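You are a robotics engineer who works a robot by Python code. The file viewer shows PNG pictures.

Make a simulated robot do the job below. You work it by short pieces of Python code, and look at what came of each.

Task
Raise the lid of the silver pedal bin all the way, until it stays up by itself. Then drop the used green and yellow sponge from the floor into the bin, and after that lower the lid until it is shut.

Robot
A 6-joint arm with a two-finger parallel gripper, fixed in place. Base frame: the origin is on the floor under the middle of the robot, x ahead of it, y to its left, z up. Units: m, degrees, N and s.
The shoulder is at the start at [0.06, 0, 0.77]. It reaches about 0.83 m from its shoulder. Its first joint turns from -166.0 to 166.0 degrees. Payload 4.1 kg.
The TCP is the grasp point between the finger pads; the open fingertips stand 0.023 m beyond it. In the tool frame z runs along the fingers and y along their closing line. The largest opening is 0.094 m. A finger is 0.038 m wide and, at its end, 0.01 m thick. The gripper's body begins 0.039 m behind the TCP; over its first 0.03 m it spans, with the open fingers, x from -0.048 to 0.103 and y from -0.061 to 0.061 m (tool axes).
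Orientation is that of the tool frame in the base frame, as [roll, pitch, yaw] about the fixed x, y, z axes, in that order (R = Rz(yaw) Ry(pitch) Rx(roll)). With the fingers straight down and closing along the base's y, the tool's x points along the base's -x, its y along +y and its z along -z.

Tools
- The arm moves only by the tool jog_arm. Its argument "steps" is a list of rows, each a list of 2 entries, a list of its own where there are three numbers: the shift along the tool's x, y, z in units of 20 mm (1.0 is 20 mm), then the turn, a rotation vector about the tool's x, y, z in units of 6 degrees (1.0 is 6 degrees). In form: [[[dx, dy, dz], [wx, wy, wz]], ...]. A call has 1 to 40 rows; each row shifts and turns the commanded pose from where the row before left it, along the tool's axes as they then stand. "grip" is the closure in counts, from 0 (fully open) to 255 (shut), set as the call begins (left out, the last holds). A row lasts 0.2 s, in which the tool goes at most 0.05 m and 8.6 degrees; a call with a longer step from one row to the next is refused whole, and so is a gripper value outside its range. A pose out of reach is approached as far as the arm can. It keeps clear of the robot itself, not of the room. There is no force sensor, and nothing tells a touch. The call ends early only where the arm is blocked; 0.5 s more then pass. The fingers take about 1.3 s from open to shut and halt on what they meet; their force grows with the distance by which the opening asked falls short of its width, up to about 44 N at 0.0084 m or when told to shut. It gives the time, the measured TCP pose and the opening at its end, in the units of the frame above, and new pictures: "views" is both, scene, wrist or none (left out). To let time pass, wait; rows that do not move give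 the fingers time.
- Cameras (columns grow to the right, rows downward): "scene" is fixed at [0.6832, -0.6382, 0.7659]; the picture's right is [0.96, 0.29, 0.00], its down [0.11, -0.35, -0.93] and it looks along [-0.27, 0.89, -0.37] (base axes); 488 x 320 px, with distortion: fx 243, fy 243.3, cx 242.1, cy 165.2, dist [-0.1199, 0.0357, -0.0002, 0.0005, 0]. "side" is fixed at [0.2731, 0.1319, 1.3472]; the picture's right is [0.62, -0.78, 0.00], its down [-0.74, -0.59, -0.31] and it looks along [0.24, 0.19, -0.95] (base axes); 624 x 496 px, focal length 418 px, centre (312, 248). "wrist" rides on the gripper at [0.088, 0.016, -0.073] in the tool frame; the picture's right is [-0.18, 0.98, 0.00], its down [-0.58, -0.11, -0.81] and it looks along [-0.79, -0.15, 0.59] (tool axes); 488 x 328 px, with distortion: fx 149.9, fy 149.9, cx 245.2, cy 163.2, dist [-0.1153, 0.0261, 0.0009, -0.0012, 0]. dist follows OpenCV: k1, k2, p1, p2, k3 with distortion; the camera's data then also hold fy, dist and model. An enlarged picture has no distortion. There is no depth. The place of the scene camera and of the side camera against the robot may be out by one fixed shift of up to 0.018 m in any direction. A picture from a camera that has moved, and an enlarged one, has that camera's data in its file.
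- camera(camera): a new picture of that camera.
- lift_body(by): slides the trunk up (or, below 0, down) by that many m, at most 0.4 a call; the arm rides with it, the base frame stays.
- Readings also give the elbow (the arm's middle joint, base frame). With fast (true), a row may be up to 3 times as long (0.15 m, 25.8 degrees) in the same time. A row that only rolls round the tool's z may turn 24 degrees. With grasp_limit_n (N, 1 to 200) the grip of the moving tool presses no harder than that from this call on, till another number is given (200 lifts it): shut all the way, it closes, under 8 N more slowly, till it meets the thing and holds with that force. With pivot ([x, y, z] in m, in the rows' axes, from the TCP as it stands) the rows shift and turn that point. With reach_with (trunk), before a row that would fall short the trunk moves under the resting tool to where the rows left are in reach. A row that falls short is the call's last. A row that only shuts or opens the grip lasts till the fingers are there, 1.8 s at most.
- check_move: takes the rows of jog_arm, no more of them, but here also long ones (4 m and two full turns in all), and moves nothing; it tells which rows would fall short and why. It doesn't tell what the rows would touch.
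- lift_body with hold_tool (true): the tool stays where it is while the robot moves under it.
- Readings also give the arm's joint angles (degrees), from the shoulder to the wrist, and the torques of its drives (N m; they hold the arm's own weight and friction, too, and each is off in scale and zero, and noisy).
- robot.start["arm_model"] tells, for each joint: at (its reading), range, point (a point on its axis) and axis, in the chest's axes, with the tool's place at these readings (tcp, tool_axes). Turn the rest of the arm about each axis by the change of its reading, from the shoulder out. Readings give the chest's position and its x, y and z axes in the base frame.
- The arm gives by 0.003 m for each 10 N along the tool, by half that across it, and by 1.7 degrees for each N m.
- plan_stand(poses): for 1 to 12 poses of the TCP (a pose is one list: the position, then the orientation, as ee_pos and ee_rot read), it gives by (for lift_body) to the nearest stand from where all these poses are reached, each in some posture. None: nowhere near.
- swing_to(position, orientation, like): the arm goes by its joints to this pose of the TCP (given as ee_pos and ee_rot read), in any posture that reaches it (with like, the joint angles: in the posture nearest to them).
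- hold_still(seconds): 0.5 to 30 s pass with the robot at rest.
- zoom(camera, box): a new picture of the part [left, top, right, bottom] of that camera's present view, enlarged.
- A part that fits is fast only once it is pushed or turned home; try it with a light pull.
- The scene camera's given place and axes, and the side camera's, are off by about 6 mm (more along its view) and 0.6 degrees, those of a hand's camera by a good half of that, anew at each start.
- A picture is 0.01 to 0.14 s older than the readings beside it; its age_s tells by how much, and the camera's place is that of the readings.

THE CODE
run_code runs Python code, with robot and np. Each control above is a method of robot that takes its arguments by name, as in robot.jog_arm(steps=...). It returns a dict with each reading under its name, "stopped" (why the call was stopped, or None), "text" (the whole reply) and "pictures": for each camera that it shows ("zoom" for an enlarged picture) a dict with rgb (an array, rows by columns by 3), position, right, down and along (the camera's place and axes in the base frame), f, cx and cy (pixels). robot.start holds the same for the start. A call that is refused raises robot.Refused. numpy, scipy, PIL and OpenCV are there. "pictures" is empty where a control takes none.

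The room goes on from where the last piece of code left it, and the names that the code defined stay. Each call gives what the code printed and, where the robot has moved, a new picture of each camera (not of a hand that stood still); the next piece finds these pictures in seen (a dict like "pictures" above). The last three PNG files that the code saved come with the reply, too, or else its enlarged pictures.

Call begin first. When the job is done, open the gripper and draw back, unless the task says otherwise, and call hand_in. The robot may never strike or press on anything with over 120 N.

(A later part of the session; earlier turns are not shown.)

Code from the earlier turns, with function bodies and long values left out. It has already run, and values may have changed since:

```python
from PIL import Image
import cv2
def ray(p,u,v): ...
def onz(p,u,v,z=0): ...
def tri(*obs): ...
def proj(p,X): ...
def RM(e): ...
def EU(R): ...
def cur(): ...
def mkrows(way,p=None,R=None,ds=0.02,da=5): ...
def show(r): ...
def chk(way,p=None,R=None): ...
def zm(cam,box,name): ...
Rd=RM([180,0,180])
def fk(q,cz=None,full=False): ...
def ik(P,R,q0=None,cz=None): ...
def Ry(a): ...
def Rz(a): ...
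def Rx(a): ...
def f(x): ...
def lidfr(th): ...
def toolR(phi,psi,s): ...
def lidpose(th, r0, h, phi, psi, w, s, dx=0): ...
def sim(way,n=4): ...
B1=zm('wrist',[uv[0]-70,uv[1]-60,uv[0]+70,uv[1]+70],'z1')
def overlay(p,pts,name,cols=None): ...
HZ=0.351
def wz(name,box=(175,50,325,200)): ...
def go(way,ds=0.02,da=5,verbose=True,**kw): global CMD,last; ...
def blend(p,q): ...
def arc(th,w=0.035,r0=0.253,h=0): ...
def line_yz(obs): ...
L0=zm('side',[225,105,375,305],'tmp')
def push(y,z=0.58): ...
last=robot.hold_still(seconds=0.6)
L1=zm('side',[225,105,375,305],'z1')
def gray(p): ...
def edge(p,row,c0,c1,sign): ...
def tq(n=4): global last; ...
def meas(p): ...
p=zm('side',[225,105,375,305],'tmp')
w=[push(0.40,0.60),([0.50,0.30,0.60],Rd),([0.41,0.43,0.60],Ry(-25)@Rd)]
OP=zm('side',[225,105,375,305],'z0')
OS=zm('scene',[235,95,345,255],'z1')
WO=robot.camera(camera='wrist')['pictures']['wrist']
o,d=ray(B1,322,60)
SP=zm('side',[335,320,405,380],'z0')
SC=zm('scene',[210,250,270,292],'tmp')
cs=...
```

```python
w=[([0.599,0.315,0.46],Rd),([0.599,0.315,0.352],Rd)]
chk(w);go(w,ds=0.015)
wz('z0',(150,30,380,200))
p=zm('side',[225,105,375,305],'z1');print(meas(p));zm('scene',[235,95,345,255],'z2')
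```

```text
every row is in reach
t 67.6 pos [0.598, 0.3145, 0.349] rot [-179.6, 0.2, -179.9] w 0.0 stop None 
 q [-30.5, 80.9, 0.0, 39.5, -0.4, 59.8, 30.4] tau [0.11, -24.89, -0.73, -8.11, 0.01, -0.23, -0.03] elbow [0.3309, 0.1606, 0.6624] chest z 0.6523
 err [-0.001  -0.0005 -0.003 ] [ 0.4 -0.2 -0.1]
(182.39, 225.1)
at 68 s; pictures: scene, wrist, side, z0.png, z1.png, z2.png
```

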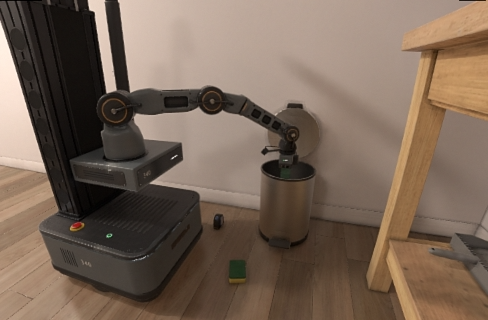

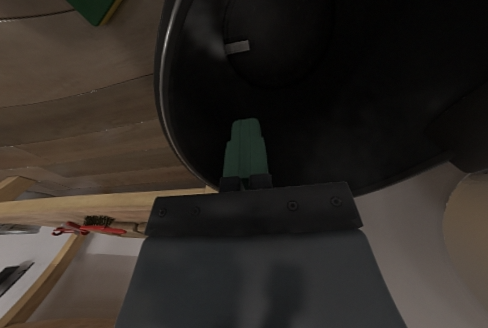

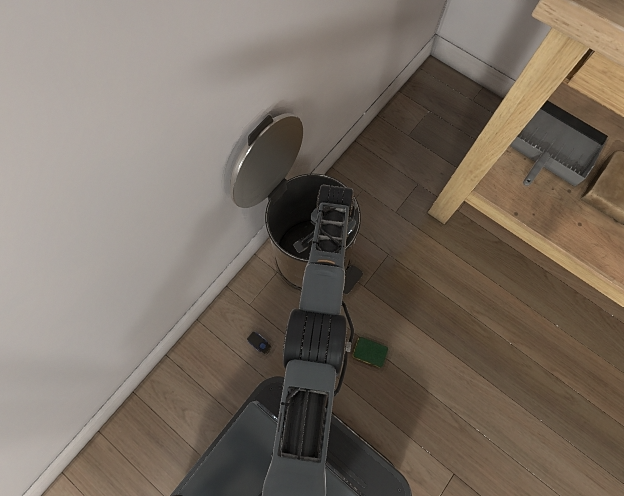

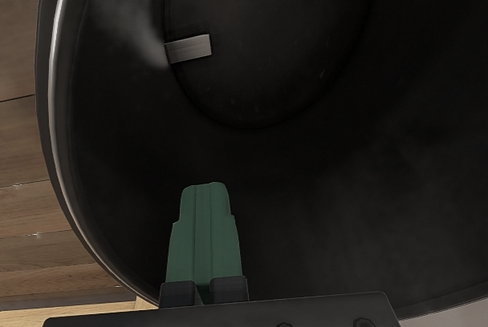

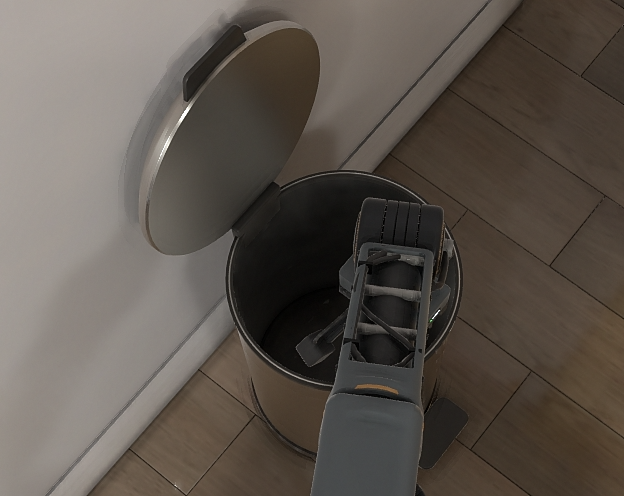

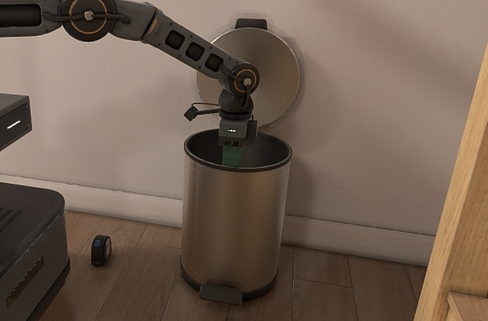

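```python
def meas2(p): return edge(p,85,165,215,-1),edge(p,285,215,236,-1)
go([([0.599,0.288,0.353],Rd)],ds=0.008,verbose=False)
for y in np.arange(0.284,0.259,-0.002):
    go([([0.599,y,0.353],Rd)],ds=0.004,verbose=False)
    p=zm('side',[225,105,375,305],'z1');m=meas2(p)
    print(round(y,3),last['ee_pos'],last['joint torques'][0],m)
    if m[1]>225.1+4.5 or m[1]<224 or last['joint torques'][0]>8: break
go([([0.599,y+0.012,0.353],Rd)],ds=0.002)
p=zm('side',[225,105,375,305],'z1');print(meas2(p));zm('scene',[235,95,345,255],'z2')
```

```text
0.284 [0.5967, 0.2842, 0.3516] 0.33 (182.4, 225.09)
0.282 [0.5964, 0.281, 0.3514] 0.43 (182.37, 225.09)
0.28 [0.5975, 0.2805, 0.3524] 0.46 (182.36, 225.09)
0.278 [0.5972, 0.2774, 0.3519] 0.42 (182.4, 225.1)
0.276 [0.5967, 0.2769, 0.3517] 3.08 (182.37, 225.11)
0.274 [0.5963, 0.2745, 0.3516] 3.15 (180.67, 225.88)
0.272 [0.5977, 0.273, 0.3523] 3.89 (179.19, 226.58)
0.27 [0.5984, 0.2703, 0.3527] 3.53 (177.41, 227.84)
0.268 [0.5971, 0.269, 0.3529] 3.27 (178.55, 228.88)
0.266 [0.5975, 0.2685, 0.3531] 3.93 (178.73, 229.4)
0.264 [0.5976, 0.2677, 0.3541] 3.63 (179.78, 230.53)
t 75.9 pos [0.5971, 0.2758, 0.3525] rot [-179.7, 0.1, -179.7] w 0.0 stop None 
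 q [-27.2, 74.6, 0.0, 51.6, -0.5, 53.9, 27.2] tau [0.14, -23.92, -0.7, -7.78, -0.02, -0.14, -0.05] elbow [0.3361, 0.1405, 0.7003] chest z 0.6523
 err [-0.0019 -0.0002 -0.0005] [ 0.3 -0.1 -0.3]
(179.95, 230.63)
at 76 s; pictures: scene, wrist, side, z1.png, z2.png
```

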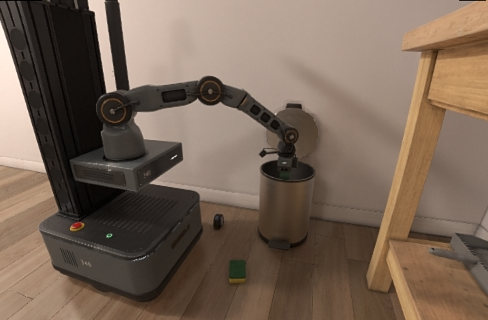

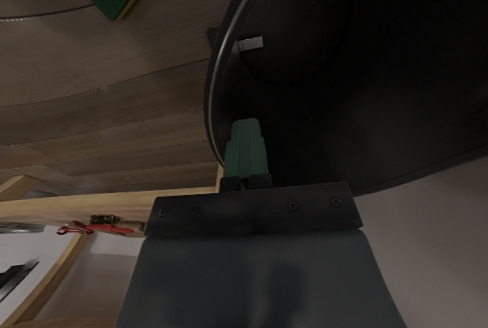

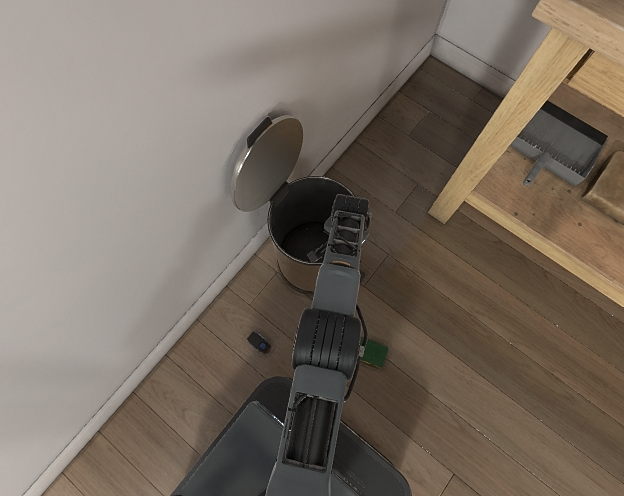

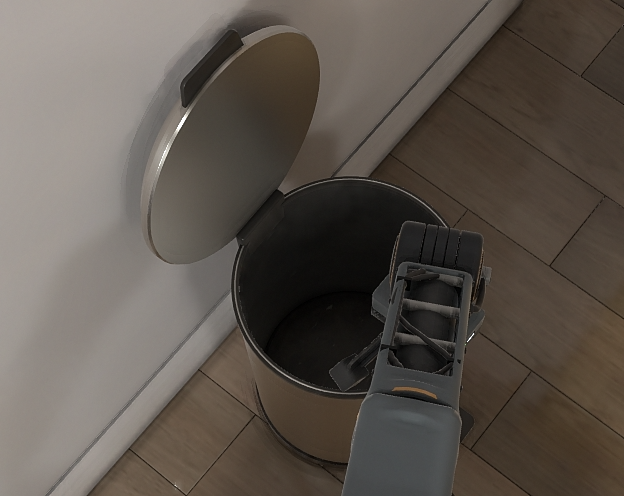

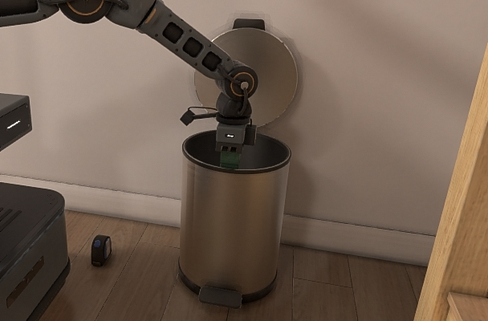

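```python
go([([0.599,0.295,0.36],Rd),([0.595,0.29,0.47],Rd)],ds=0.015,verbose=False)
OP=zm('side',[225,105,375,305],'z0');print(meas2(OP))
Rs=Rz(-72.7)@Rd
w=[([0.48,0.10,0.47],Rz(-40)@Rd),([0.457,0.044,0.30],Rs)]
chk(w);go(w,ds=0.025,grip=0)
last=robot.lift_body(by=-0.06,hold_tool=True);show(last);CMD=cur()
w=[([0.457,0.044,0.12],Rs)];chk(w+[([0.457,0.044,0.028],Rs)]);go(w)
G=wz('z1',(150,10,350,190));GS=zm('scene',[195,215,285,295],'z2')
```

```text
(179.95, 230.64)
every row is in reach
t 82.3 pos [0.4576, 0.0437, 0.2971] rot [-179.8, 0.2, 107.3] w 0.094 stop None 
 q [-6.3, 56.8, 0.0, 108.8, -0.9, 14.6, 79.7] tau [-0.12, -18.63, -0.77, -4.47, 0.01, -0.07, -0.08] elbow [0.3387, 0.0302, 0.7946] chest z 0.6523
 err [ 0.0006 -0.0003 -0.0029] [ 0.2 -0.2  0. ]
t 83.9 pos [0.4569, 0.043, 0.2995] rot [-179.8, 0.2, 107.6] w 0.094 stop None 
 q [-6.3, 46.5, 0.0, 113.5, -0.7, 20.2, 79.4] tau [0.28, -16.8, -0.78, -5.29, -0.01, -0.21, -0.03] elbow [0.3107, 0.0293, 0.7818] chest z 0.5906
every row is in reach
t 86.0 pos [0.46, 0.0436, 0.1196] rot [179.8, 0.2, 107.0] w 0.094 stop None 
 q [-6.3, 77.5, 0.0, 93.5, -1.0, 8.9, 80.3] tau [0.21, -19.43, -0.7, -3.48, -0.1, -0.24, -0.04] elbow [0.3702, 0.0349, 0.6247] chest z 0.5906
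 err [ 0.003  -0.0004 -0.0004] [-0.2 -0.2  0.3]
at 86 s; pictures: scene, wrist, side, z0.png, z1.png, z2.png
```

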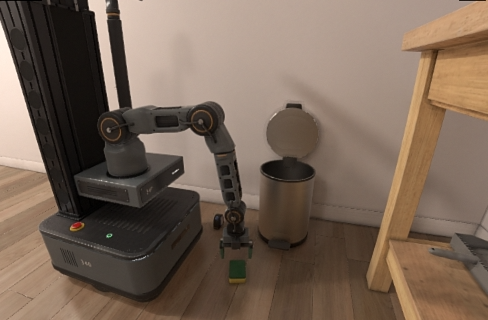

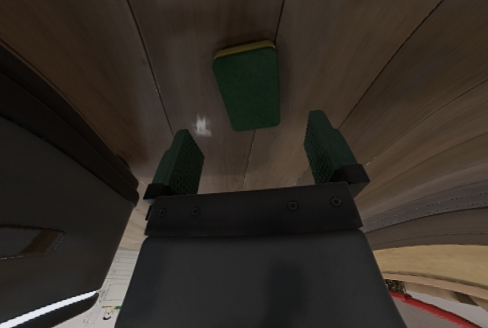

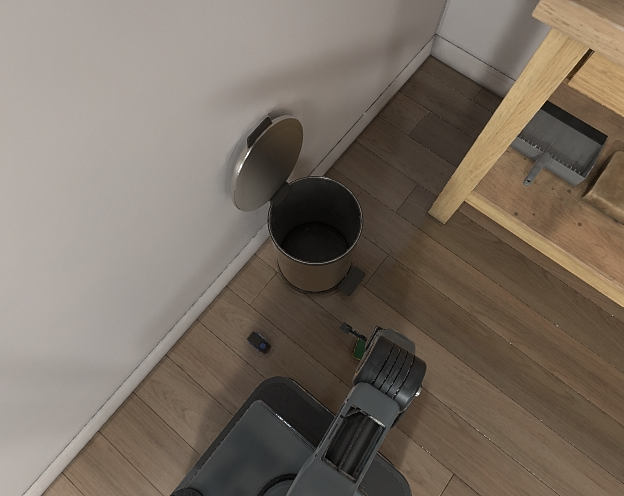

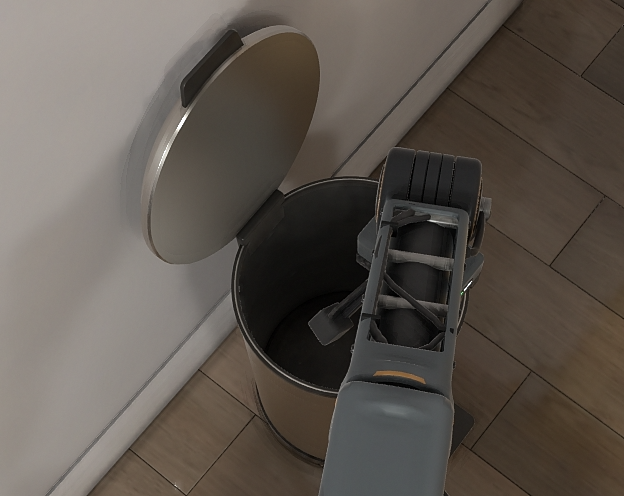

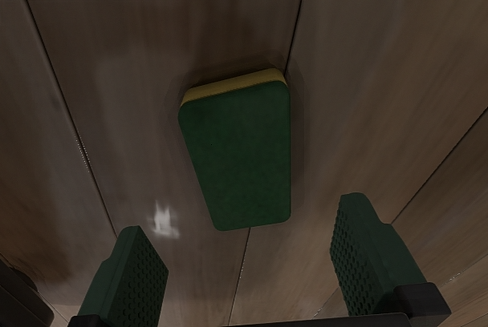

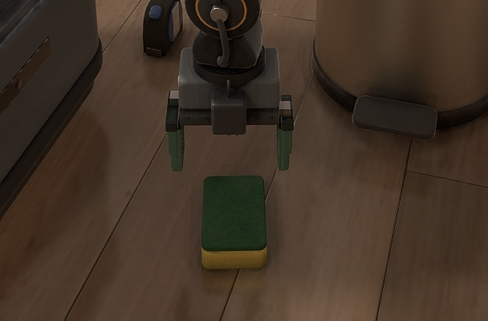

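```python
for zt in (0.032,0.037):
    C=np.array([onz(G,u,v,zt) for u,v in [(177,105),(290,80),(291,221),(214,233)]]);print(C,C.mean(0))
c=C.mean(0)[:2]
assert np.linalg.norm(c-[0.457,0.044])<0.015
tgt=np.r_[c-np.array([0.002,0]),0.03]
go([(tgt,Rs)],ds=0.012)
wz('z1',(130,30,370,220));zm('scene',[195,215,285,295],'z2')
```

```text
[[ 0.4218  0.0799  0.032 ]
 [ 0.4814  0.0976  0.032 ]
 [ 0.5101  0.0074  0.032 ]
 [ 0.4467 -0.013   0.032 ]] [0.465 0.043 0.032]
[[ 0.4226  0.0815  0.037 ]
 [ 0.4803  0.0987  0.037 ]
 [ 0.5081  0.0114  0.037 ]
 [ 0.4467 -0.0084  0.037 ]] [0.4644 0.0458 0.037 ]
t 88.0 pos [0.4645, 0.0474, 0.0298] rot [179.8, 0.2, 107.1] w 0.094 stop None 
 q [-6.7, 94.6, 0.0, 74.7, -0.9, 10.6, 80.5] tau [0.08, -19.53, -0.69, -3.51, -0.01, -0.24, -0.02] elbow [0.3642, 0.0355, 0.5321] chest z 0.5906
 err [ 0.0021  0.0016 -0.0002] [-0.2 -0.2  0.2]
at 88 s; pictures: scene, wrist, side, z1.png, z2.png
```

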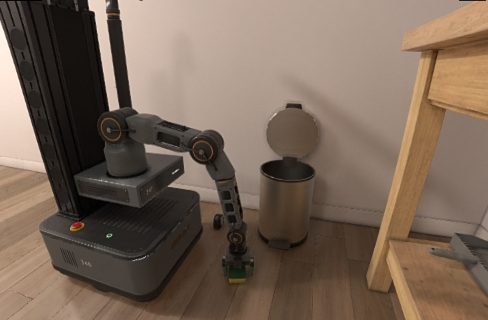

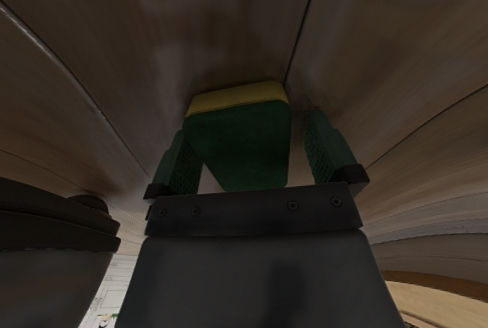

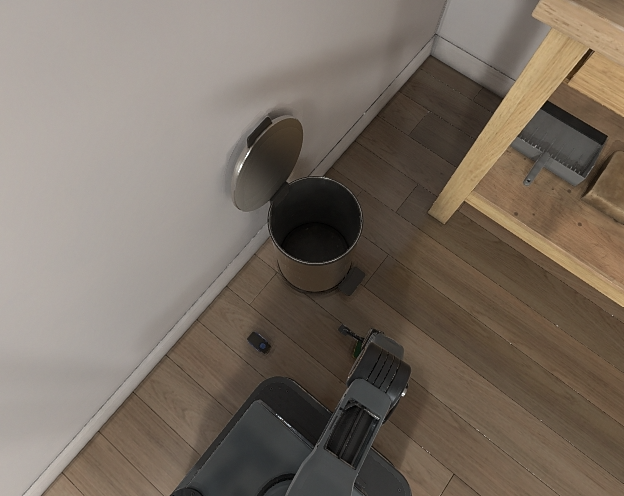

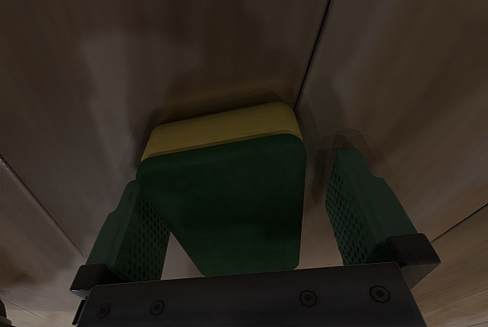

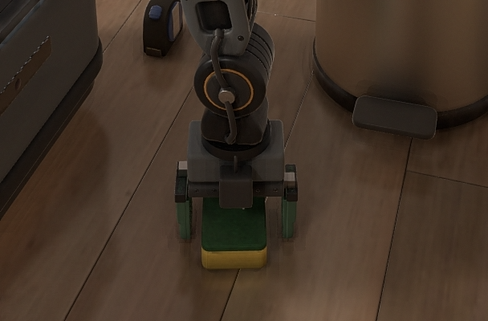

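```python
go([(tgt-np.array([0.002,0.0006,0]),Rs)],verbose=False)
last=robot.jog_arm(steps=[[[0,0,0],[0,0,0]]],grip=255,grasp_limit_n=12);show(last)
last=robot.hold_still(seconds=0.5);print(last['width'])
go([([0.462,0.045,0.15],Rs)],ds=0.015)
zm('scene',[195,190,285,290],'z2')
```

```text
t 92.5 pos [0.4621, 0.0471, 0.0294] rot [179.8, 0.3, 107.1] w 0.0508 stop None 
 q [-6.7, 94.3, 0.0, 75.6, -1.3, 10.0, 80.8] tau [0.3, -19.33, -0.71, -3.47, -0.11, -0.17, -0.02] elbow [0.3652, 0.0357, 0.5349] chest z 0.5906
0.0508
t 95.2 pos [0.4621, 0.0463, 0.1495] rot [179.7, 0.3, 107.1] w 0.0508 stop None 
 q [-6.5, 72.2, 0.0, 97.5, -1.2, 10.1, 80.6] tau [0.5, -18.51, -0.77, -4.11, 0.0, -0.08, -0.09] elbow [0.3648, 0.0357, 0.6497] chest z 0.5905
 err [ 0.0001  0.0013 -0.0005] [-0.3 -0.3  0.2]
at 95 s; pictures: scene, wrist, side, z2.png
```

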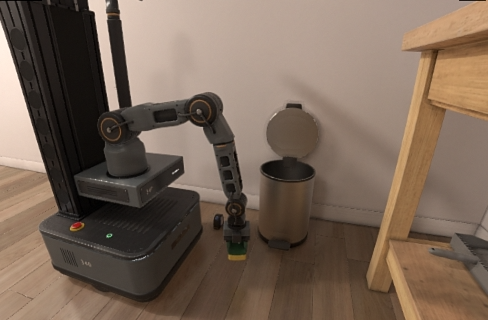

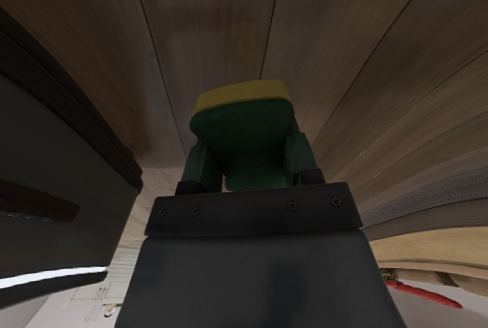

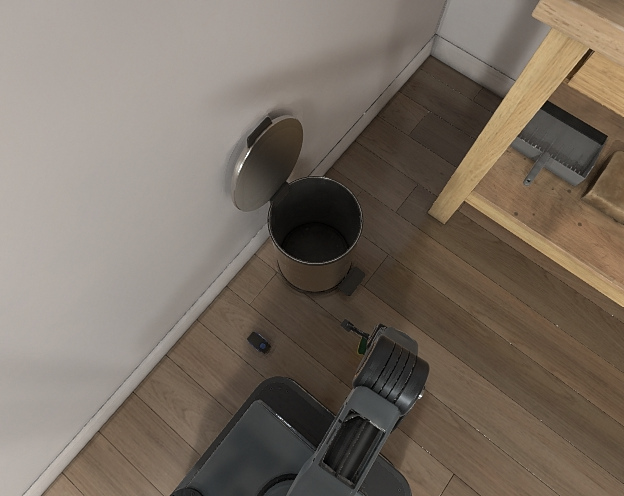

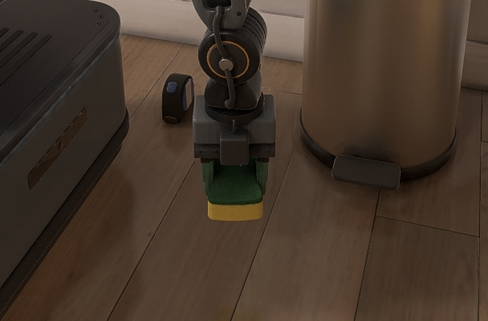

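```python
w=[([0.48,0.06,0.46],Rs),([0.55,0.22,0.46],Rd),([0.596,0.362,0.45],Rd),([0.596,0.362,0.355],Rd)]
sim(w,2);r=chk(w)
if 'every row is in reach' in r['text']: go(w,ds=0.02,da=5)
zm('side',[225,105,375,305],'z1');zm('scene',[235,95,345,255],'z2')
```

```text
[ -7.  47.   0. 111.  -0.  22.  81.] 0.0
[ -8.  25.   0. 111.  -0.  43.  81.] 0.0
[-17.  33.   0.  99.  -0.  48.  53.] 0.0
[-24.  43.   0.  82.  -0.  56.  24.] 0.0
[-30.  53.   0.  63.  -0.  64.  30.] 0.0
[-34.  73.   0.  27.  -0.  80.  34.] 0.0
[-34.  76.   0.  28.  -0.  75.  34.] 0.0
[-34.  82.   0.  25.  -0.  73.  34.] 0.0
every row is in reach
t 104.9 pos [0.5951, 0.3621, 0.3541] rot [-179.8, -0.1, 180.0] w 0.0508 stop None 
 q [-34.1, 82.5, 0.0, 24.7, -0.1, 72.9, 34.1] tau [0.65, -25.33, -0.69, -8.74, 0.01, -0.2, -0.09] elbow [0.3203, 0.1765, 0.5972] chest z 0.5906
 err [-0.0009  0.0001 -0.0009] [ 0.2  0.1 -0. ]
at 105 s; pictures: scene, wrist, side, z1.png, z2.png
```

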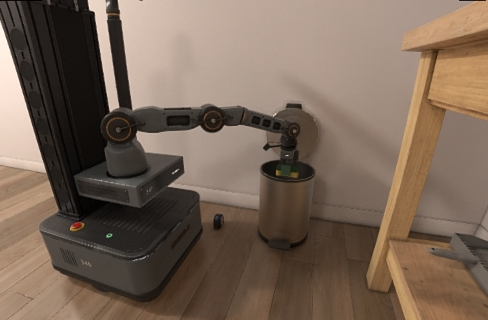

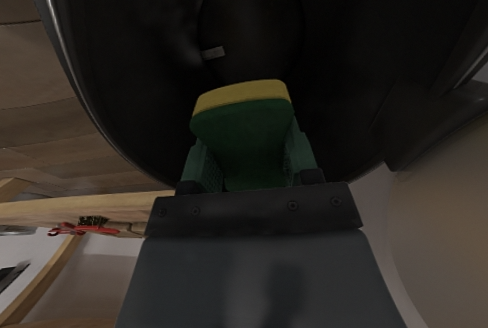

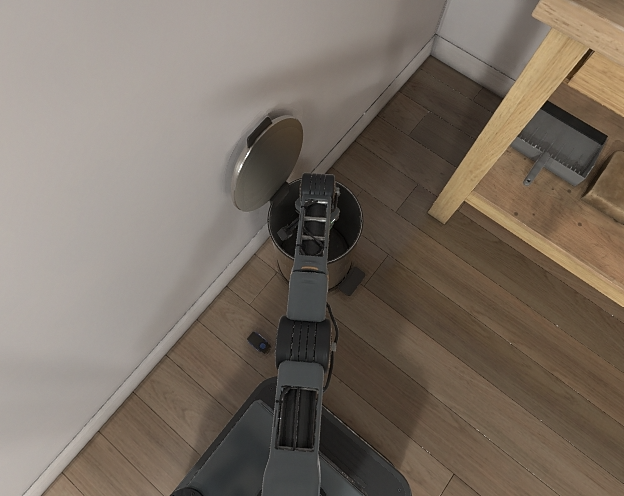

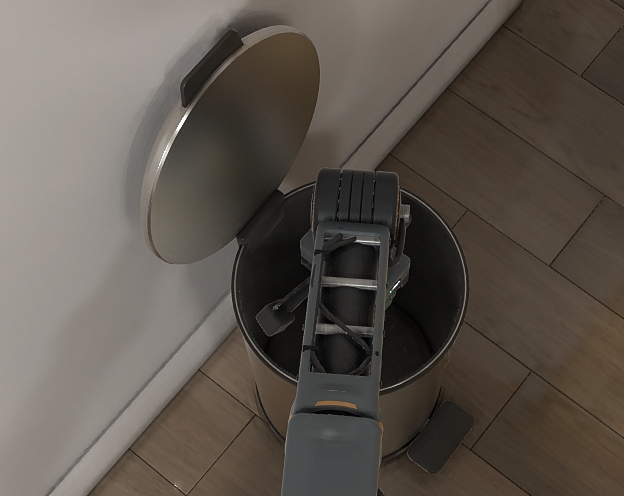

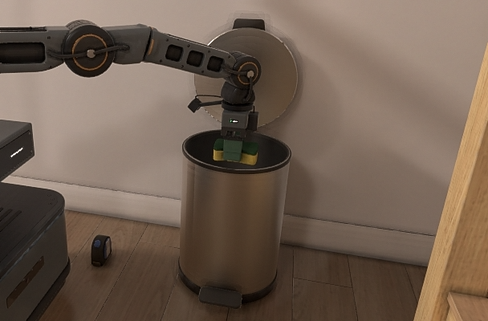

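```python
last=robot.jog_arm(steps=[[[0,0,0],[0,0,0]]],grip=0,grasp_limit_n=200)
last=robot.hold_still(seconds=1.0);print(last['width'])
wz('z0',(170,0,330,120))
go([([0.59,0.34,0.47],Rd),([0.55,0.25,0.55],Rd)],ds=0.02)
last=robot.lift_body(by=0.075,hold_tool=True);show(last);CMD=cur()
OP=zm('side',[225,105,375,305],'z1');print(meas2(OP));OS=zm('scene',[235,95,345,255],'z2')
```

```text
0.0938
t 110.2 pos [0.5518, 0.2473, 0.5508] rot [-179.9, 0.0, 180.0] w 0.0938 stop None 
 q [-26.8, 38.5, 0.0, 72.3, -0.1, 69.2, 26.8] tau [-0.16, -20.2, -0.69, -8.72, -0.06, -0.05, -0.02] elbow [0.2587, 0.0974, 0.8158] chest z 0.5905
 err [ 0.0018 -0.0027  0.0008] [ 0.1  0.  -0. ]
t 112.0 pos [0.551, 0.248, 0.55] rot [-179.8, -0.1, 180.0] w 0.0938 stop None 
 q [-26.9, 43.6, 0.0, 76.6, -0.2, 60.0, 26.9] tau [0.39, -20.93, -0.7, -8.48, 0.02, -0.03, -0.07] elbow [0.2744, 0.109, 0.8648] chest z 0.6634
(179.94, 230.63)
at 112 s; pictures: scene, wrist, side, z0.png, z1.png, z2.png
```

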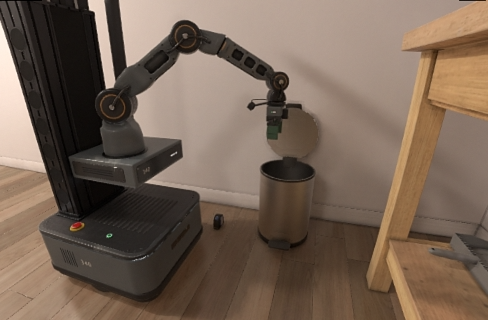

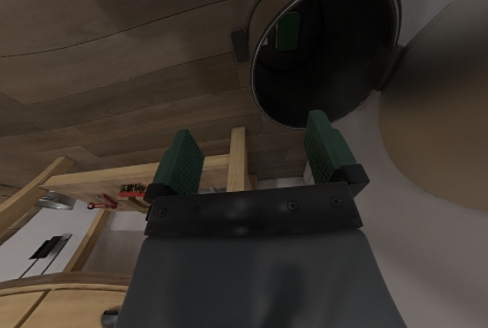

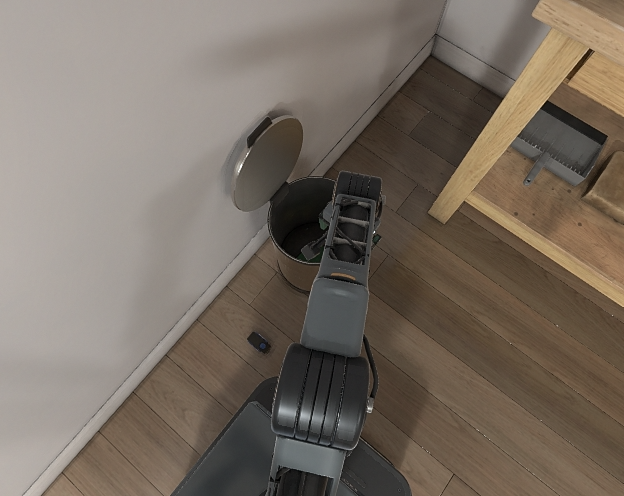

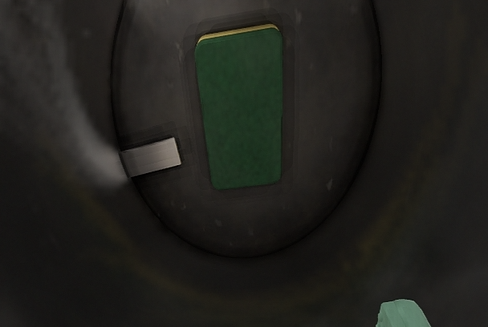

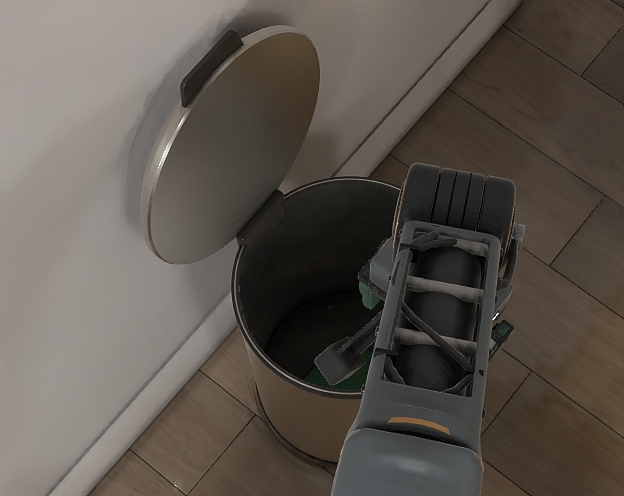

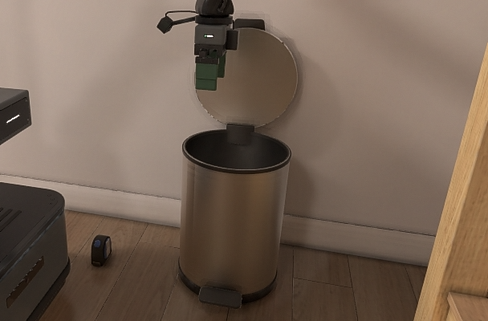

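```python
XC=0.597;HY=0.491
Ph,Rh=lidpose(95,0.238,-0.004,45,14,0.035,1)
print(Ph,ik(Ph,Rh,[-35,58,0,45,46,44,15]))
w=[([0.57,0.36,0.66],toolR(55,10,1)),(Ph-0.045*Rh[:,2],Rh)]
sim(w,2);r=chk(w+[(Ph,Rh)])
if 'every row is in reach' in r['text']:
    go(w[:1],ds=0.02,grip=160)
    H0=robot.zoom(camera='wrist',box=[200,60,380,200])['pictures']['zoom'];Image.fromarray(H0['rgb']).save('z0.png')
    go(w[1:],ds=0.012)
    H1=wz('z1',(175,50,325,180));zm('side',[220,95,340,215],'z2')
```

```text
[0.5914 0.5044 0.6166] (array([-38.1009,  59.1389,   0.    ,  46.2678,  38.0753,  39.299 ,
        21.5772]), np.float64(4.218652643767248e-11))
[-27.  39.   0.  76.  16.  54.  21.] 0.0
[-29.  37.   0.  74.  35.  47.  13.] 0.0
[-33.  43.   0.  67.  38.  42.  15.] 0.0
[-36.  50.   0.  58.  41.  38.  17.] 0.0
every row is in reach
t 114.0 pos [0.5691, 0.3603, 0.66] rot [144.3, 8.4, 174.3] w 0.0356 stop None 
 q [-28.5, 37.2, 0.0, 74.0, 34.9, 46.5, 12.0] tau [0.27, -20.89, -0.63, -9.09, 0.44, -0.46, 0.0] elbow [0.2527, 0.1037, 0.8908] chest z 0.6635
 err [-0.0009  0.0003  0.    ] [-0.3 -0.1 -0.2]
t 116.4 pos [0.5811, 0.4746, 0.6477] rot [134.2, 9.8, 170.2] w 0.0356 stop None 
 q [-36.4, 50.0, 0.0, 57.7, 41.2, 38.7, 17.0] tau [0.65, -23.3, -0.68, -9.3, 0.52, -0.64, -0.09] elbow [0.27, 0.1552, 0.8377] chest z 0.6635
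 err [0.0006 0.0011 0.0002] [ 0.   0.2 -0.1]
at 116 s; pictures: scene, wrist, side, z0.png, z1.png, z2.png
```

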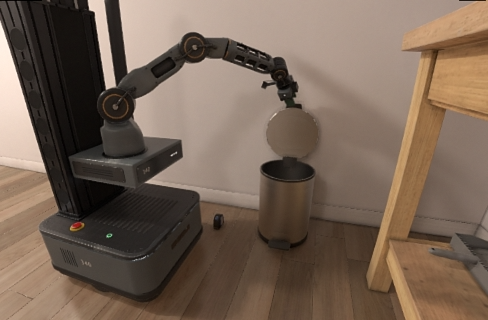

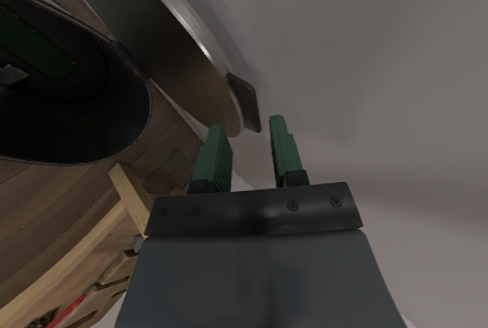

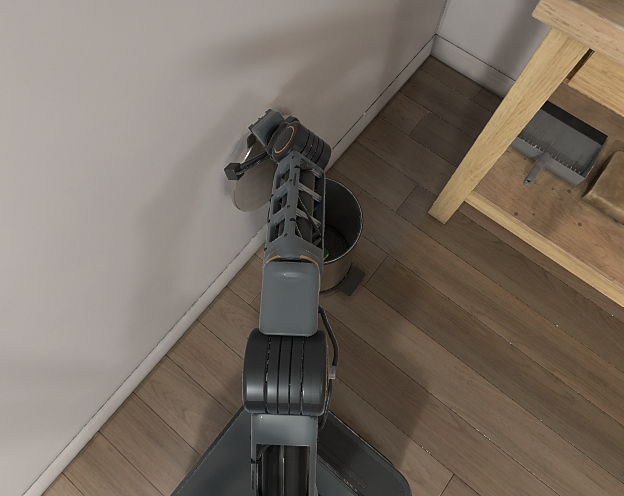

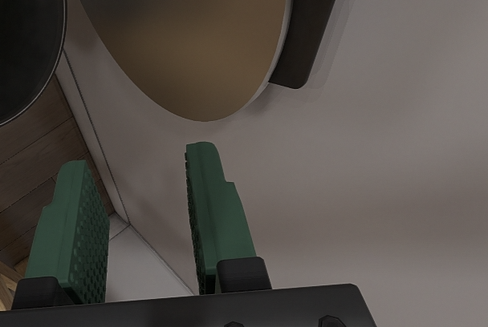

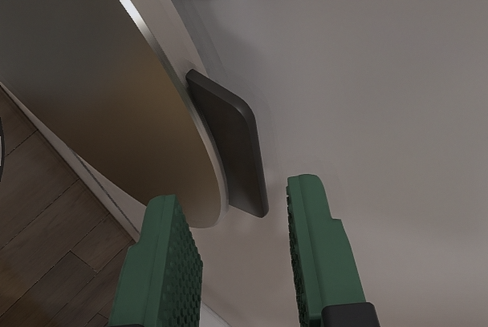

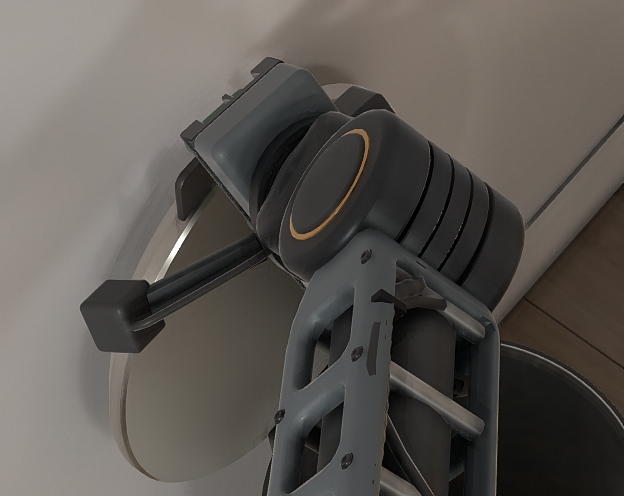

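```python
X1=tri((H0,305,89),(H1,268,216));X2=tri((H0,268,82),(H1,229,205));print('far top',X1,'far root',X2)
P,R=cur()
for u,v,x in [(254,112,0.567),(268,212,0.631),(188,78,0.563),(193,70,0.563)]:
    o,d=ray(H1,u,v);X=o+d*(x-o[0])/d[0];print((u,v),X,'tool',R.T@(X-P))
pts=[P+R@np.array([x,y,0.023]) for x in (0.019,-0.019) for y in (0.0178,-0.0178,0.0278,-0.0278)]
e,n=lidfr(95)
pts+=[np.array([XC+dx,HY,HZ])+0.266*e+h*n for dx in (-0.03,0,0.03) for h in (0,0.005)]
overlay(H1,pts,'z0',[(255,0,0)]*8+[(0,255,255)]*6)
print(np.array(pts[8:]))
```

```text
far top (array([0.6278, 0.5207, 0.6205]), [0.0003, 0.0003]) far root (array([0.6325, 0.5159, 0.5955]), [0.0004, 0.0004])
(254, 112) [0.567  0.5229 0.6179] tool [0.0269 0.0132 0.0502]
(268, 212) [0.631  0.5241 0.6171] tool [-0.0349  0.0133  0.0669]
(188, 78) [0.563  0.5199 0.5883] tool [ 0.0353 -0.0099  0.0676]
(193, 70) [0.563 0.524 0.587] tool [ 0.0362 -0.0079  0.0713]
[[0.567  0.5142 0.616 ]
 [0.567  0.5192 0.6156]
 [0.597  0.5142 0.616 ]
 [0.597  0.5192 0.6156]
 [0.627  0.5142 0.616 ]
 [0.627  0.5192 0.6156]]
at 116 s; pictures: z0.png
```

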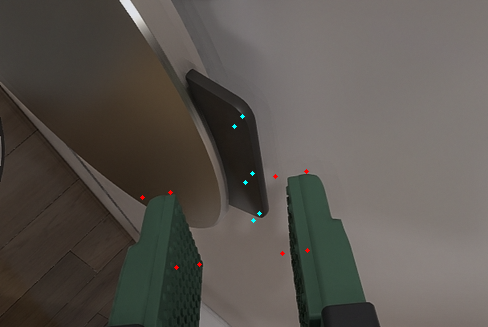

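```python
P0=Ph-0.045*Rh[:,2]-0.0057*Rh[:,1]
go([(P0,Rh)],grip=147,verbose=False);last=robot.hold_still(seconds=0.5)
go([(P0+0.030*Rh[:,2],Rh)],ds=0.006)
wz('z0',(175,70,325,180))
go([(P0+0.041*Rh[:,2],Rh)],ds=0.004)
wz('z1',(175,70,325,180));print(tq(2))
P,R=cur();wd=last['width']
for y in (wd/2+0.01,wd/2,-wd/2): print([ (P+R@np.array([x,y,0.023])).round(4) for x in (0.019,-0.019)])
```

```text
t 119.0 pos [0.5876, 0.4897, 0.6225] rot [134.1, 9.7, 170.2] w 0.0395 stop None 
 q [-37.2, 55.3, 0.0, 52.1, 40.5, 38.5, 18.2] tau [0.25, -24.27, -0.67, -9.5, 0.52, -0.62, -0.08] elbow [0.2813, 0.1683, 0.8132] chest z 0.6635
 err [-0.0002 -0.0003 -0.0004] [-0.1  0.2 -0. ]
t 119.9 pos [0.5915, 0.4975, 0.6175] rot [134.0, 9.9, 170.2] w 0.0395 stop None 
 q [-37.5, 57.9, 0.0, 48.5, 39.4, 39.0, 19.7] tau [0.28, -23.92, -0.75, -9.67, 0.51, -0.65, -0.1] elbow [0.2842, 0.1731, 0.7975] chest z 0.6635
 err [ 0.001  -0.0001  0.0022] [-0.2  0.1 -0.2]
[  0.4  -24.07  -0.76  -9.62   0.44  -0.56  -0.04]
[array([0.5784, 0.5375, 0.6198]), array([0.6153, 0.5311, 0.6263])]
[array([0.5784, 0.5305, 0.6127]), array([0.6153, 0.5241, 0.6192])]
[array([0.5786, 0.5026, 0.5847]), array([0.6154, 0.4962, 0.5912])]
at 121 s; pictures: scene, wrist, side, z0.png, z1.png
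```

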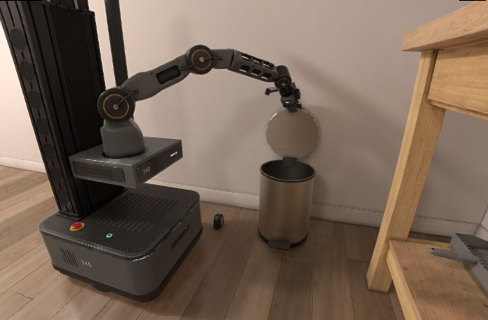

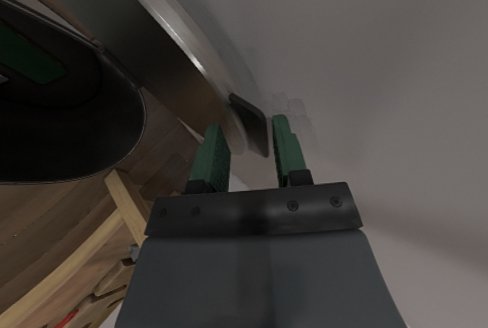

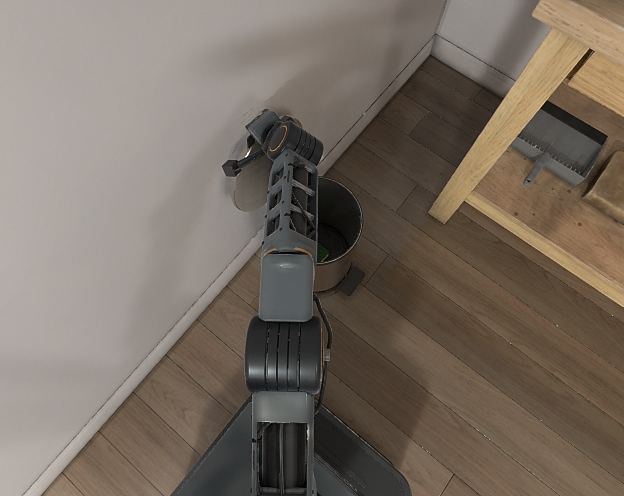

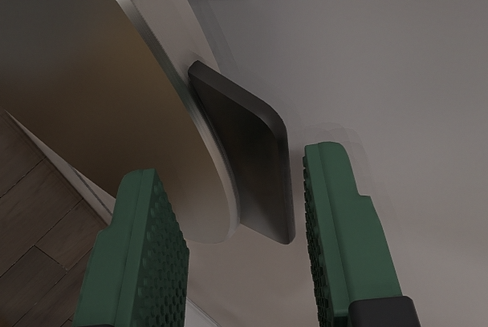

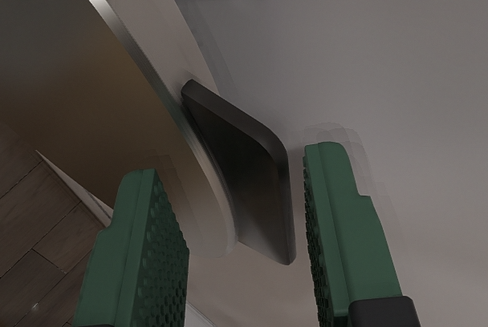

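```python
def dn(th,r0,phi,psi,w=0.0395,h=0): return lidpose(th,r0,h,phi,psi,w,1)
print(CMD[0],dn(92,0.235,45,14)[0])
go([dn(91.7,0.231,45,14),dn(90,0.230,45,14),dn(87,0.230,45,14)],ds=0.003)
wz('z0',(175,70,325,180))
zm('scene',[235,95,345,255],'z2');p=zm('side',[225,105,375,305],'z1');print(meas2(p))
```

```text
[0.5905 0.4976 0.6153] [0.5914 0.4974 0.6156]
t 123.4 pos [0.592, 0.4779, 0.6127] rot [134.0, 9.9, 170.2] w 0.0395 stop None 
 q [-36.0, 54.9, 0.0, 54.9, 43.3, 37.4, 14.2] tau [0.47, -22.82, -0.77, -9.68, 0.34, -0.41, 0.0] elbow [0.2825, 0.1597, 0.8148] chest z 0.6635
 err [0.0006 0.0008 0.0023] [-0.2  0.1 -0.2]
(206.28, 230.64)
at 123 s; pictures: scene, wrist, side, z0.png, z2.png, z1.png
```

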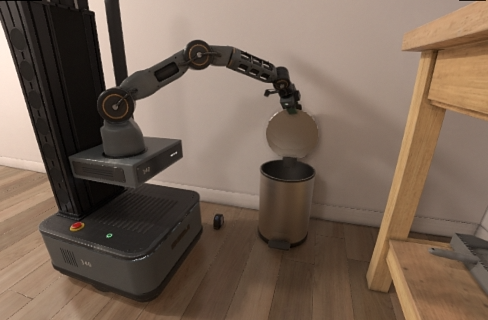

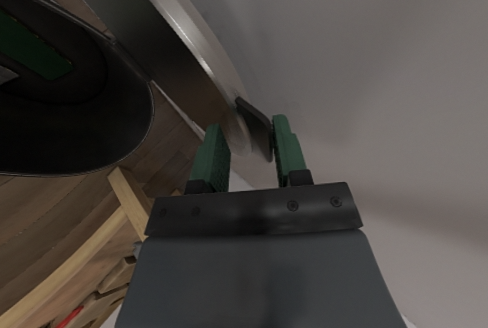

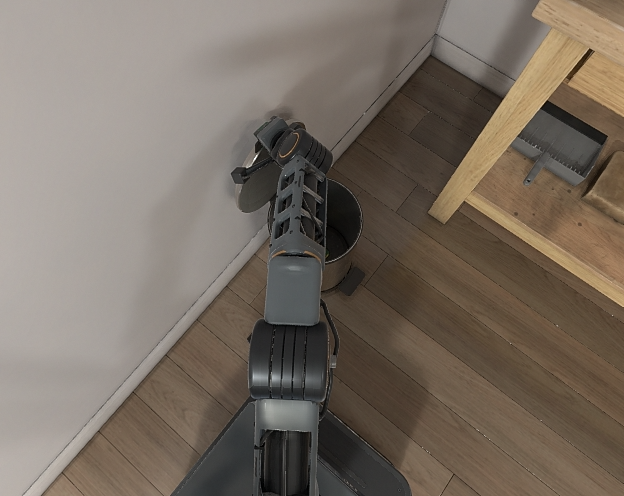

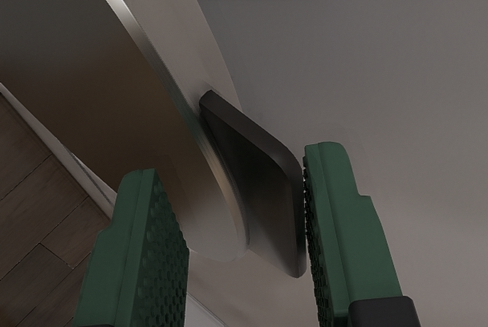

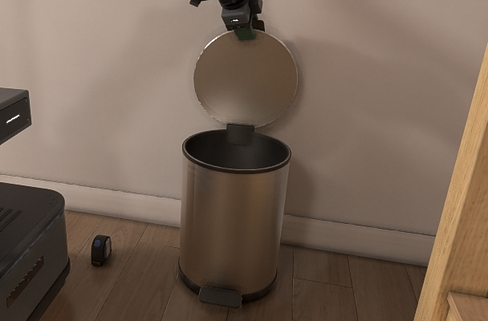

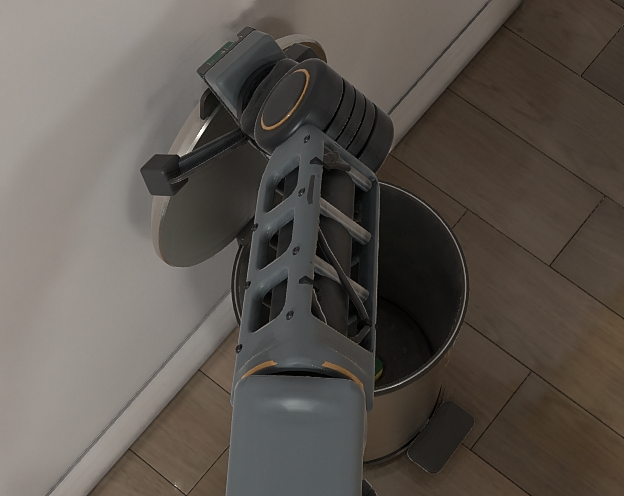

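```python
go([dn(84,0.230,44,13.5),dn(81,0.230,42.5,13),dn(78,0.230,41,12.5)],ds=0.004)
wz('z0',(175,70,325,180))
go([dn(75,0.231,39,12),dn(72,0.232,37,11)],ds=0.005)
wz('z1',(175,70,325,180));p=zm('side',[225,105,375,305],'z2');print(meas2(p))
```

```text
t 126.1 pos [0.5906, 0.4388, 0.6063] rot [130.1, 8.3, 170.3] w 0.0394 stop None 
 q [-32.1, 50.3, 0.0, 65.8, 58.0, 36.8, -2.0] tau [0.28, -22.68, -0.63, -9.1, 0.56, -0.32, -0.06] elbow [0.282, 0.1415, 0.8355] chest z 0.6635
 err [-0.0014 -0.0004  0.0007] [-0.2 -0.2  0. ]
t 127.7 pos [0.5938, 0.4145, 0.6022] rot [126.2, 6.8, 171.2] w 0.0394 stop None 
 q [-28.8, 48.9, 0.0, 70.9, 68.4, 39.9, -13.6] tau [1.09, -22.68, -0.76, -8.79, 0.63, 0.03, -0.07] elbow [0.2853, 0.1244, 0.8418] chest z 0.6635
 err [0.0012 0.0013 0.0012] [-0.3 -0.1 -0.2]
(177.72, 230.64)
at 128 s; pictures: scene, wrist, side, z0.png, z1.png, z2.png
```

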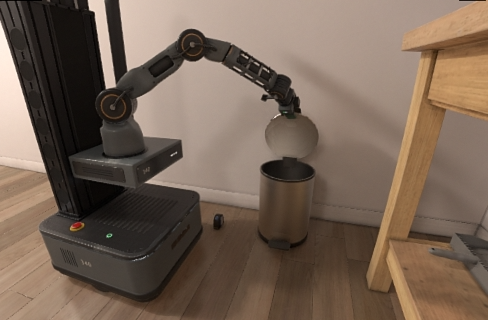

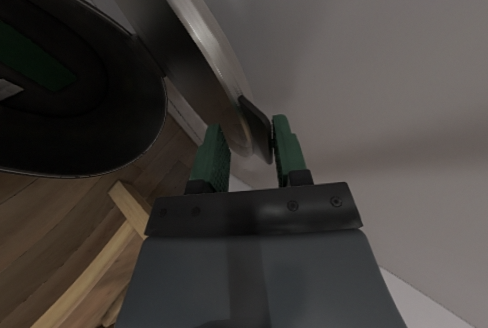

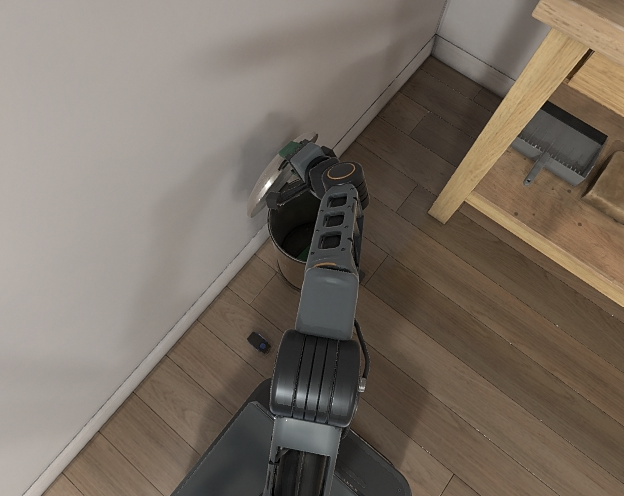

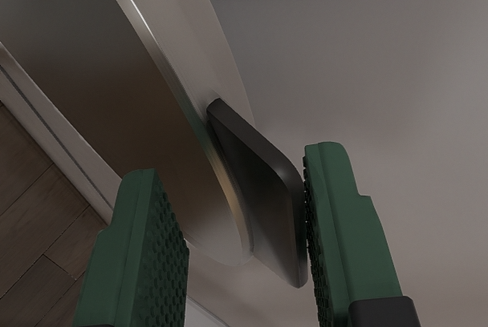

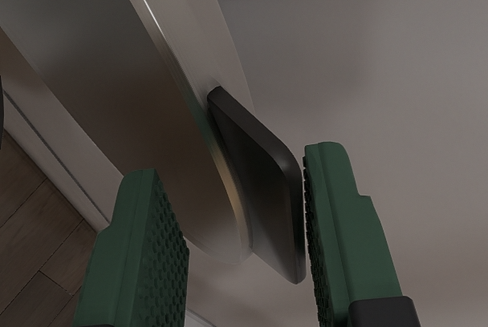

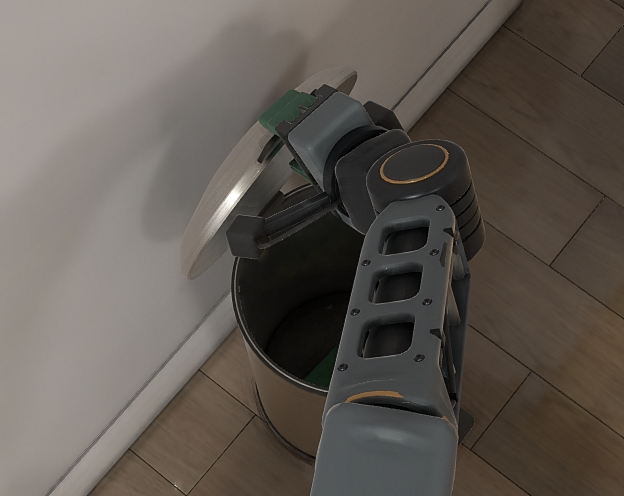

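```python
go([dn(69,0.233,35,10.5),dn(66,0.234,33,10),dn(63,0.235,31,9.5),dn(60,0.236,29,9)],ds=0.005)
wz('z0',(175,70,325,180))
go([dn(57,0.236,27.5,8.5),dn(54,0.237,26,8),dn(50,0.237,24,8)],ds=0.005)
last=robot.hold_still(seconds=0.5)
wz('z1',(175,70,325,180));p=zm('side',[225,105,375,305],'z2');print(meas2(p))
```

```text
t 130.5 pos [0.5933, 0.3636, 0.5831] rot [118.8, 4.4, 172.2] w 0.0396 stop None 
 q [-22.6, 48.6, 0.0, 78.6, 82.6, 48.0, -30.8] tau [0.27, -22.01, -0.77, -8.57, 0.7, 0.34, -0.03] elbow [0.297, 0.0965, 0.8439] chest z 0.6635
 err [-0.0001  0.0009 -0.0006] [ 0.1  0.1 -0.1]
t 132.9 pos [0.5948, 0.3259, 0.5598] rot [113.7, 3.3, 172.7] w 0.0396 stop None 
 q [-18.0, 50.6, 0.0, 82.3, 89.1, 54.9, -40.5] tau [-0.15, -21.25, -0.71, -8.19, 0.76, 0.59, -0.05] elbow [0.3139, 0.0827, 0.8337] chest z 0.6635
 err [ 0.001   0.     -0.0001] [-0.1 -0.  -0.1]
(198.91, 225.21)
at 133 s; pictures: scene, wrist, side, z0.png, z1.png, z2.png
```

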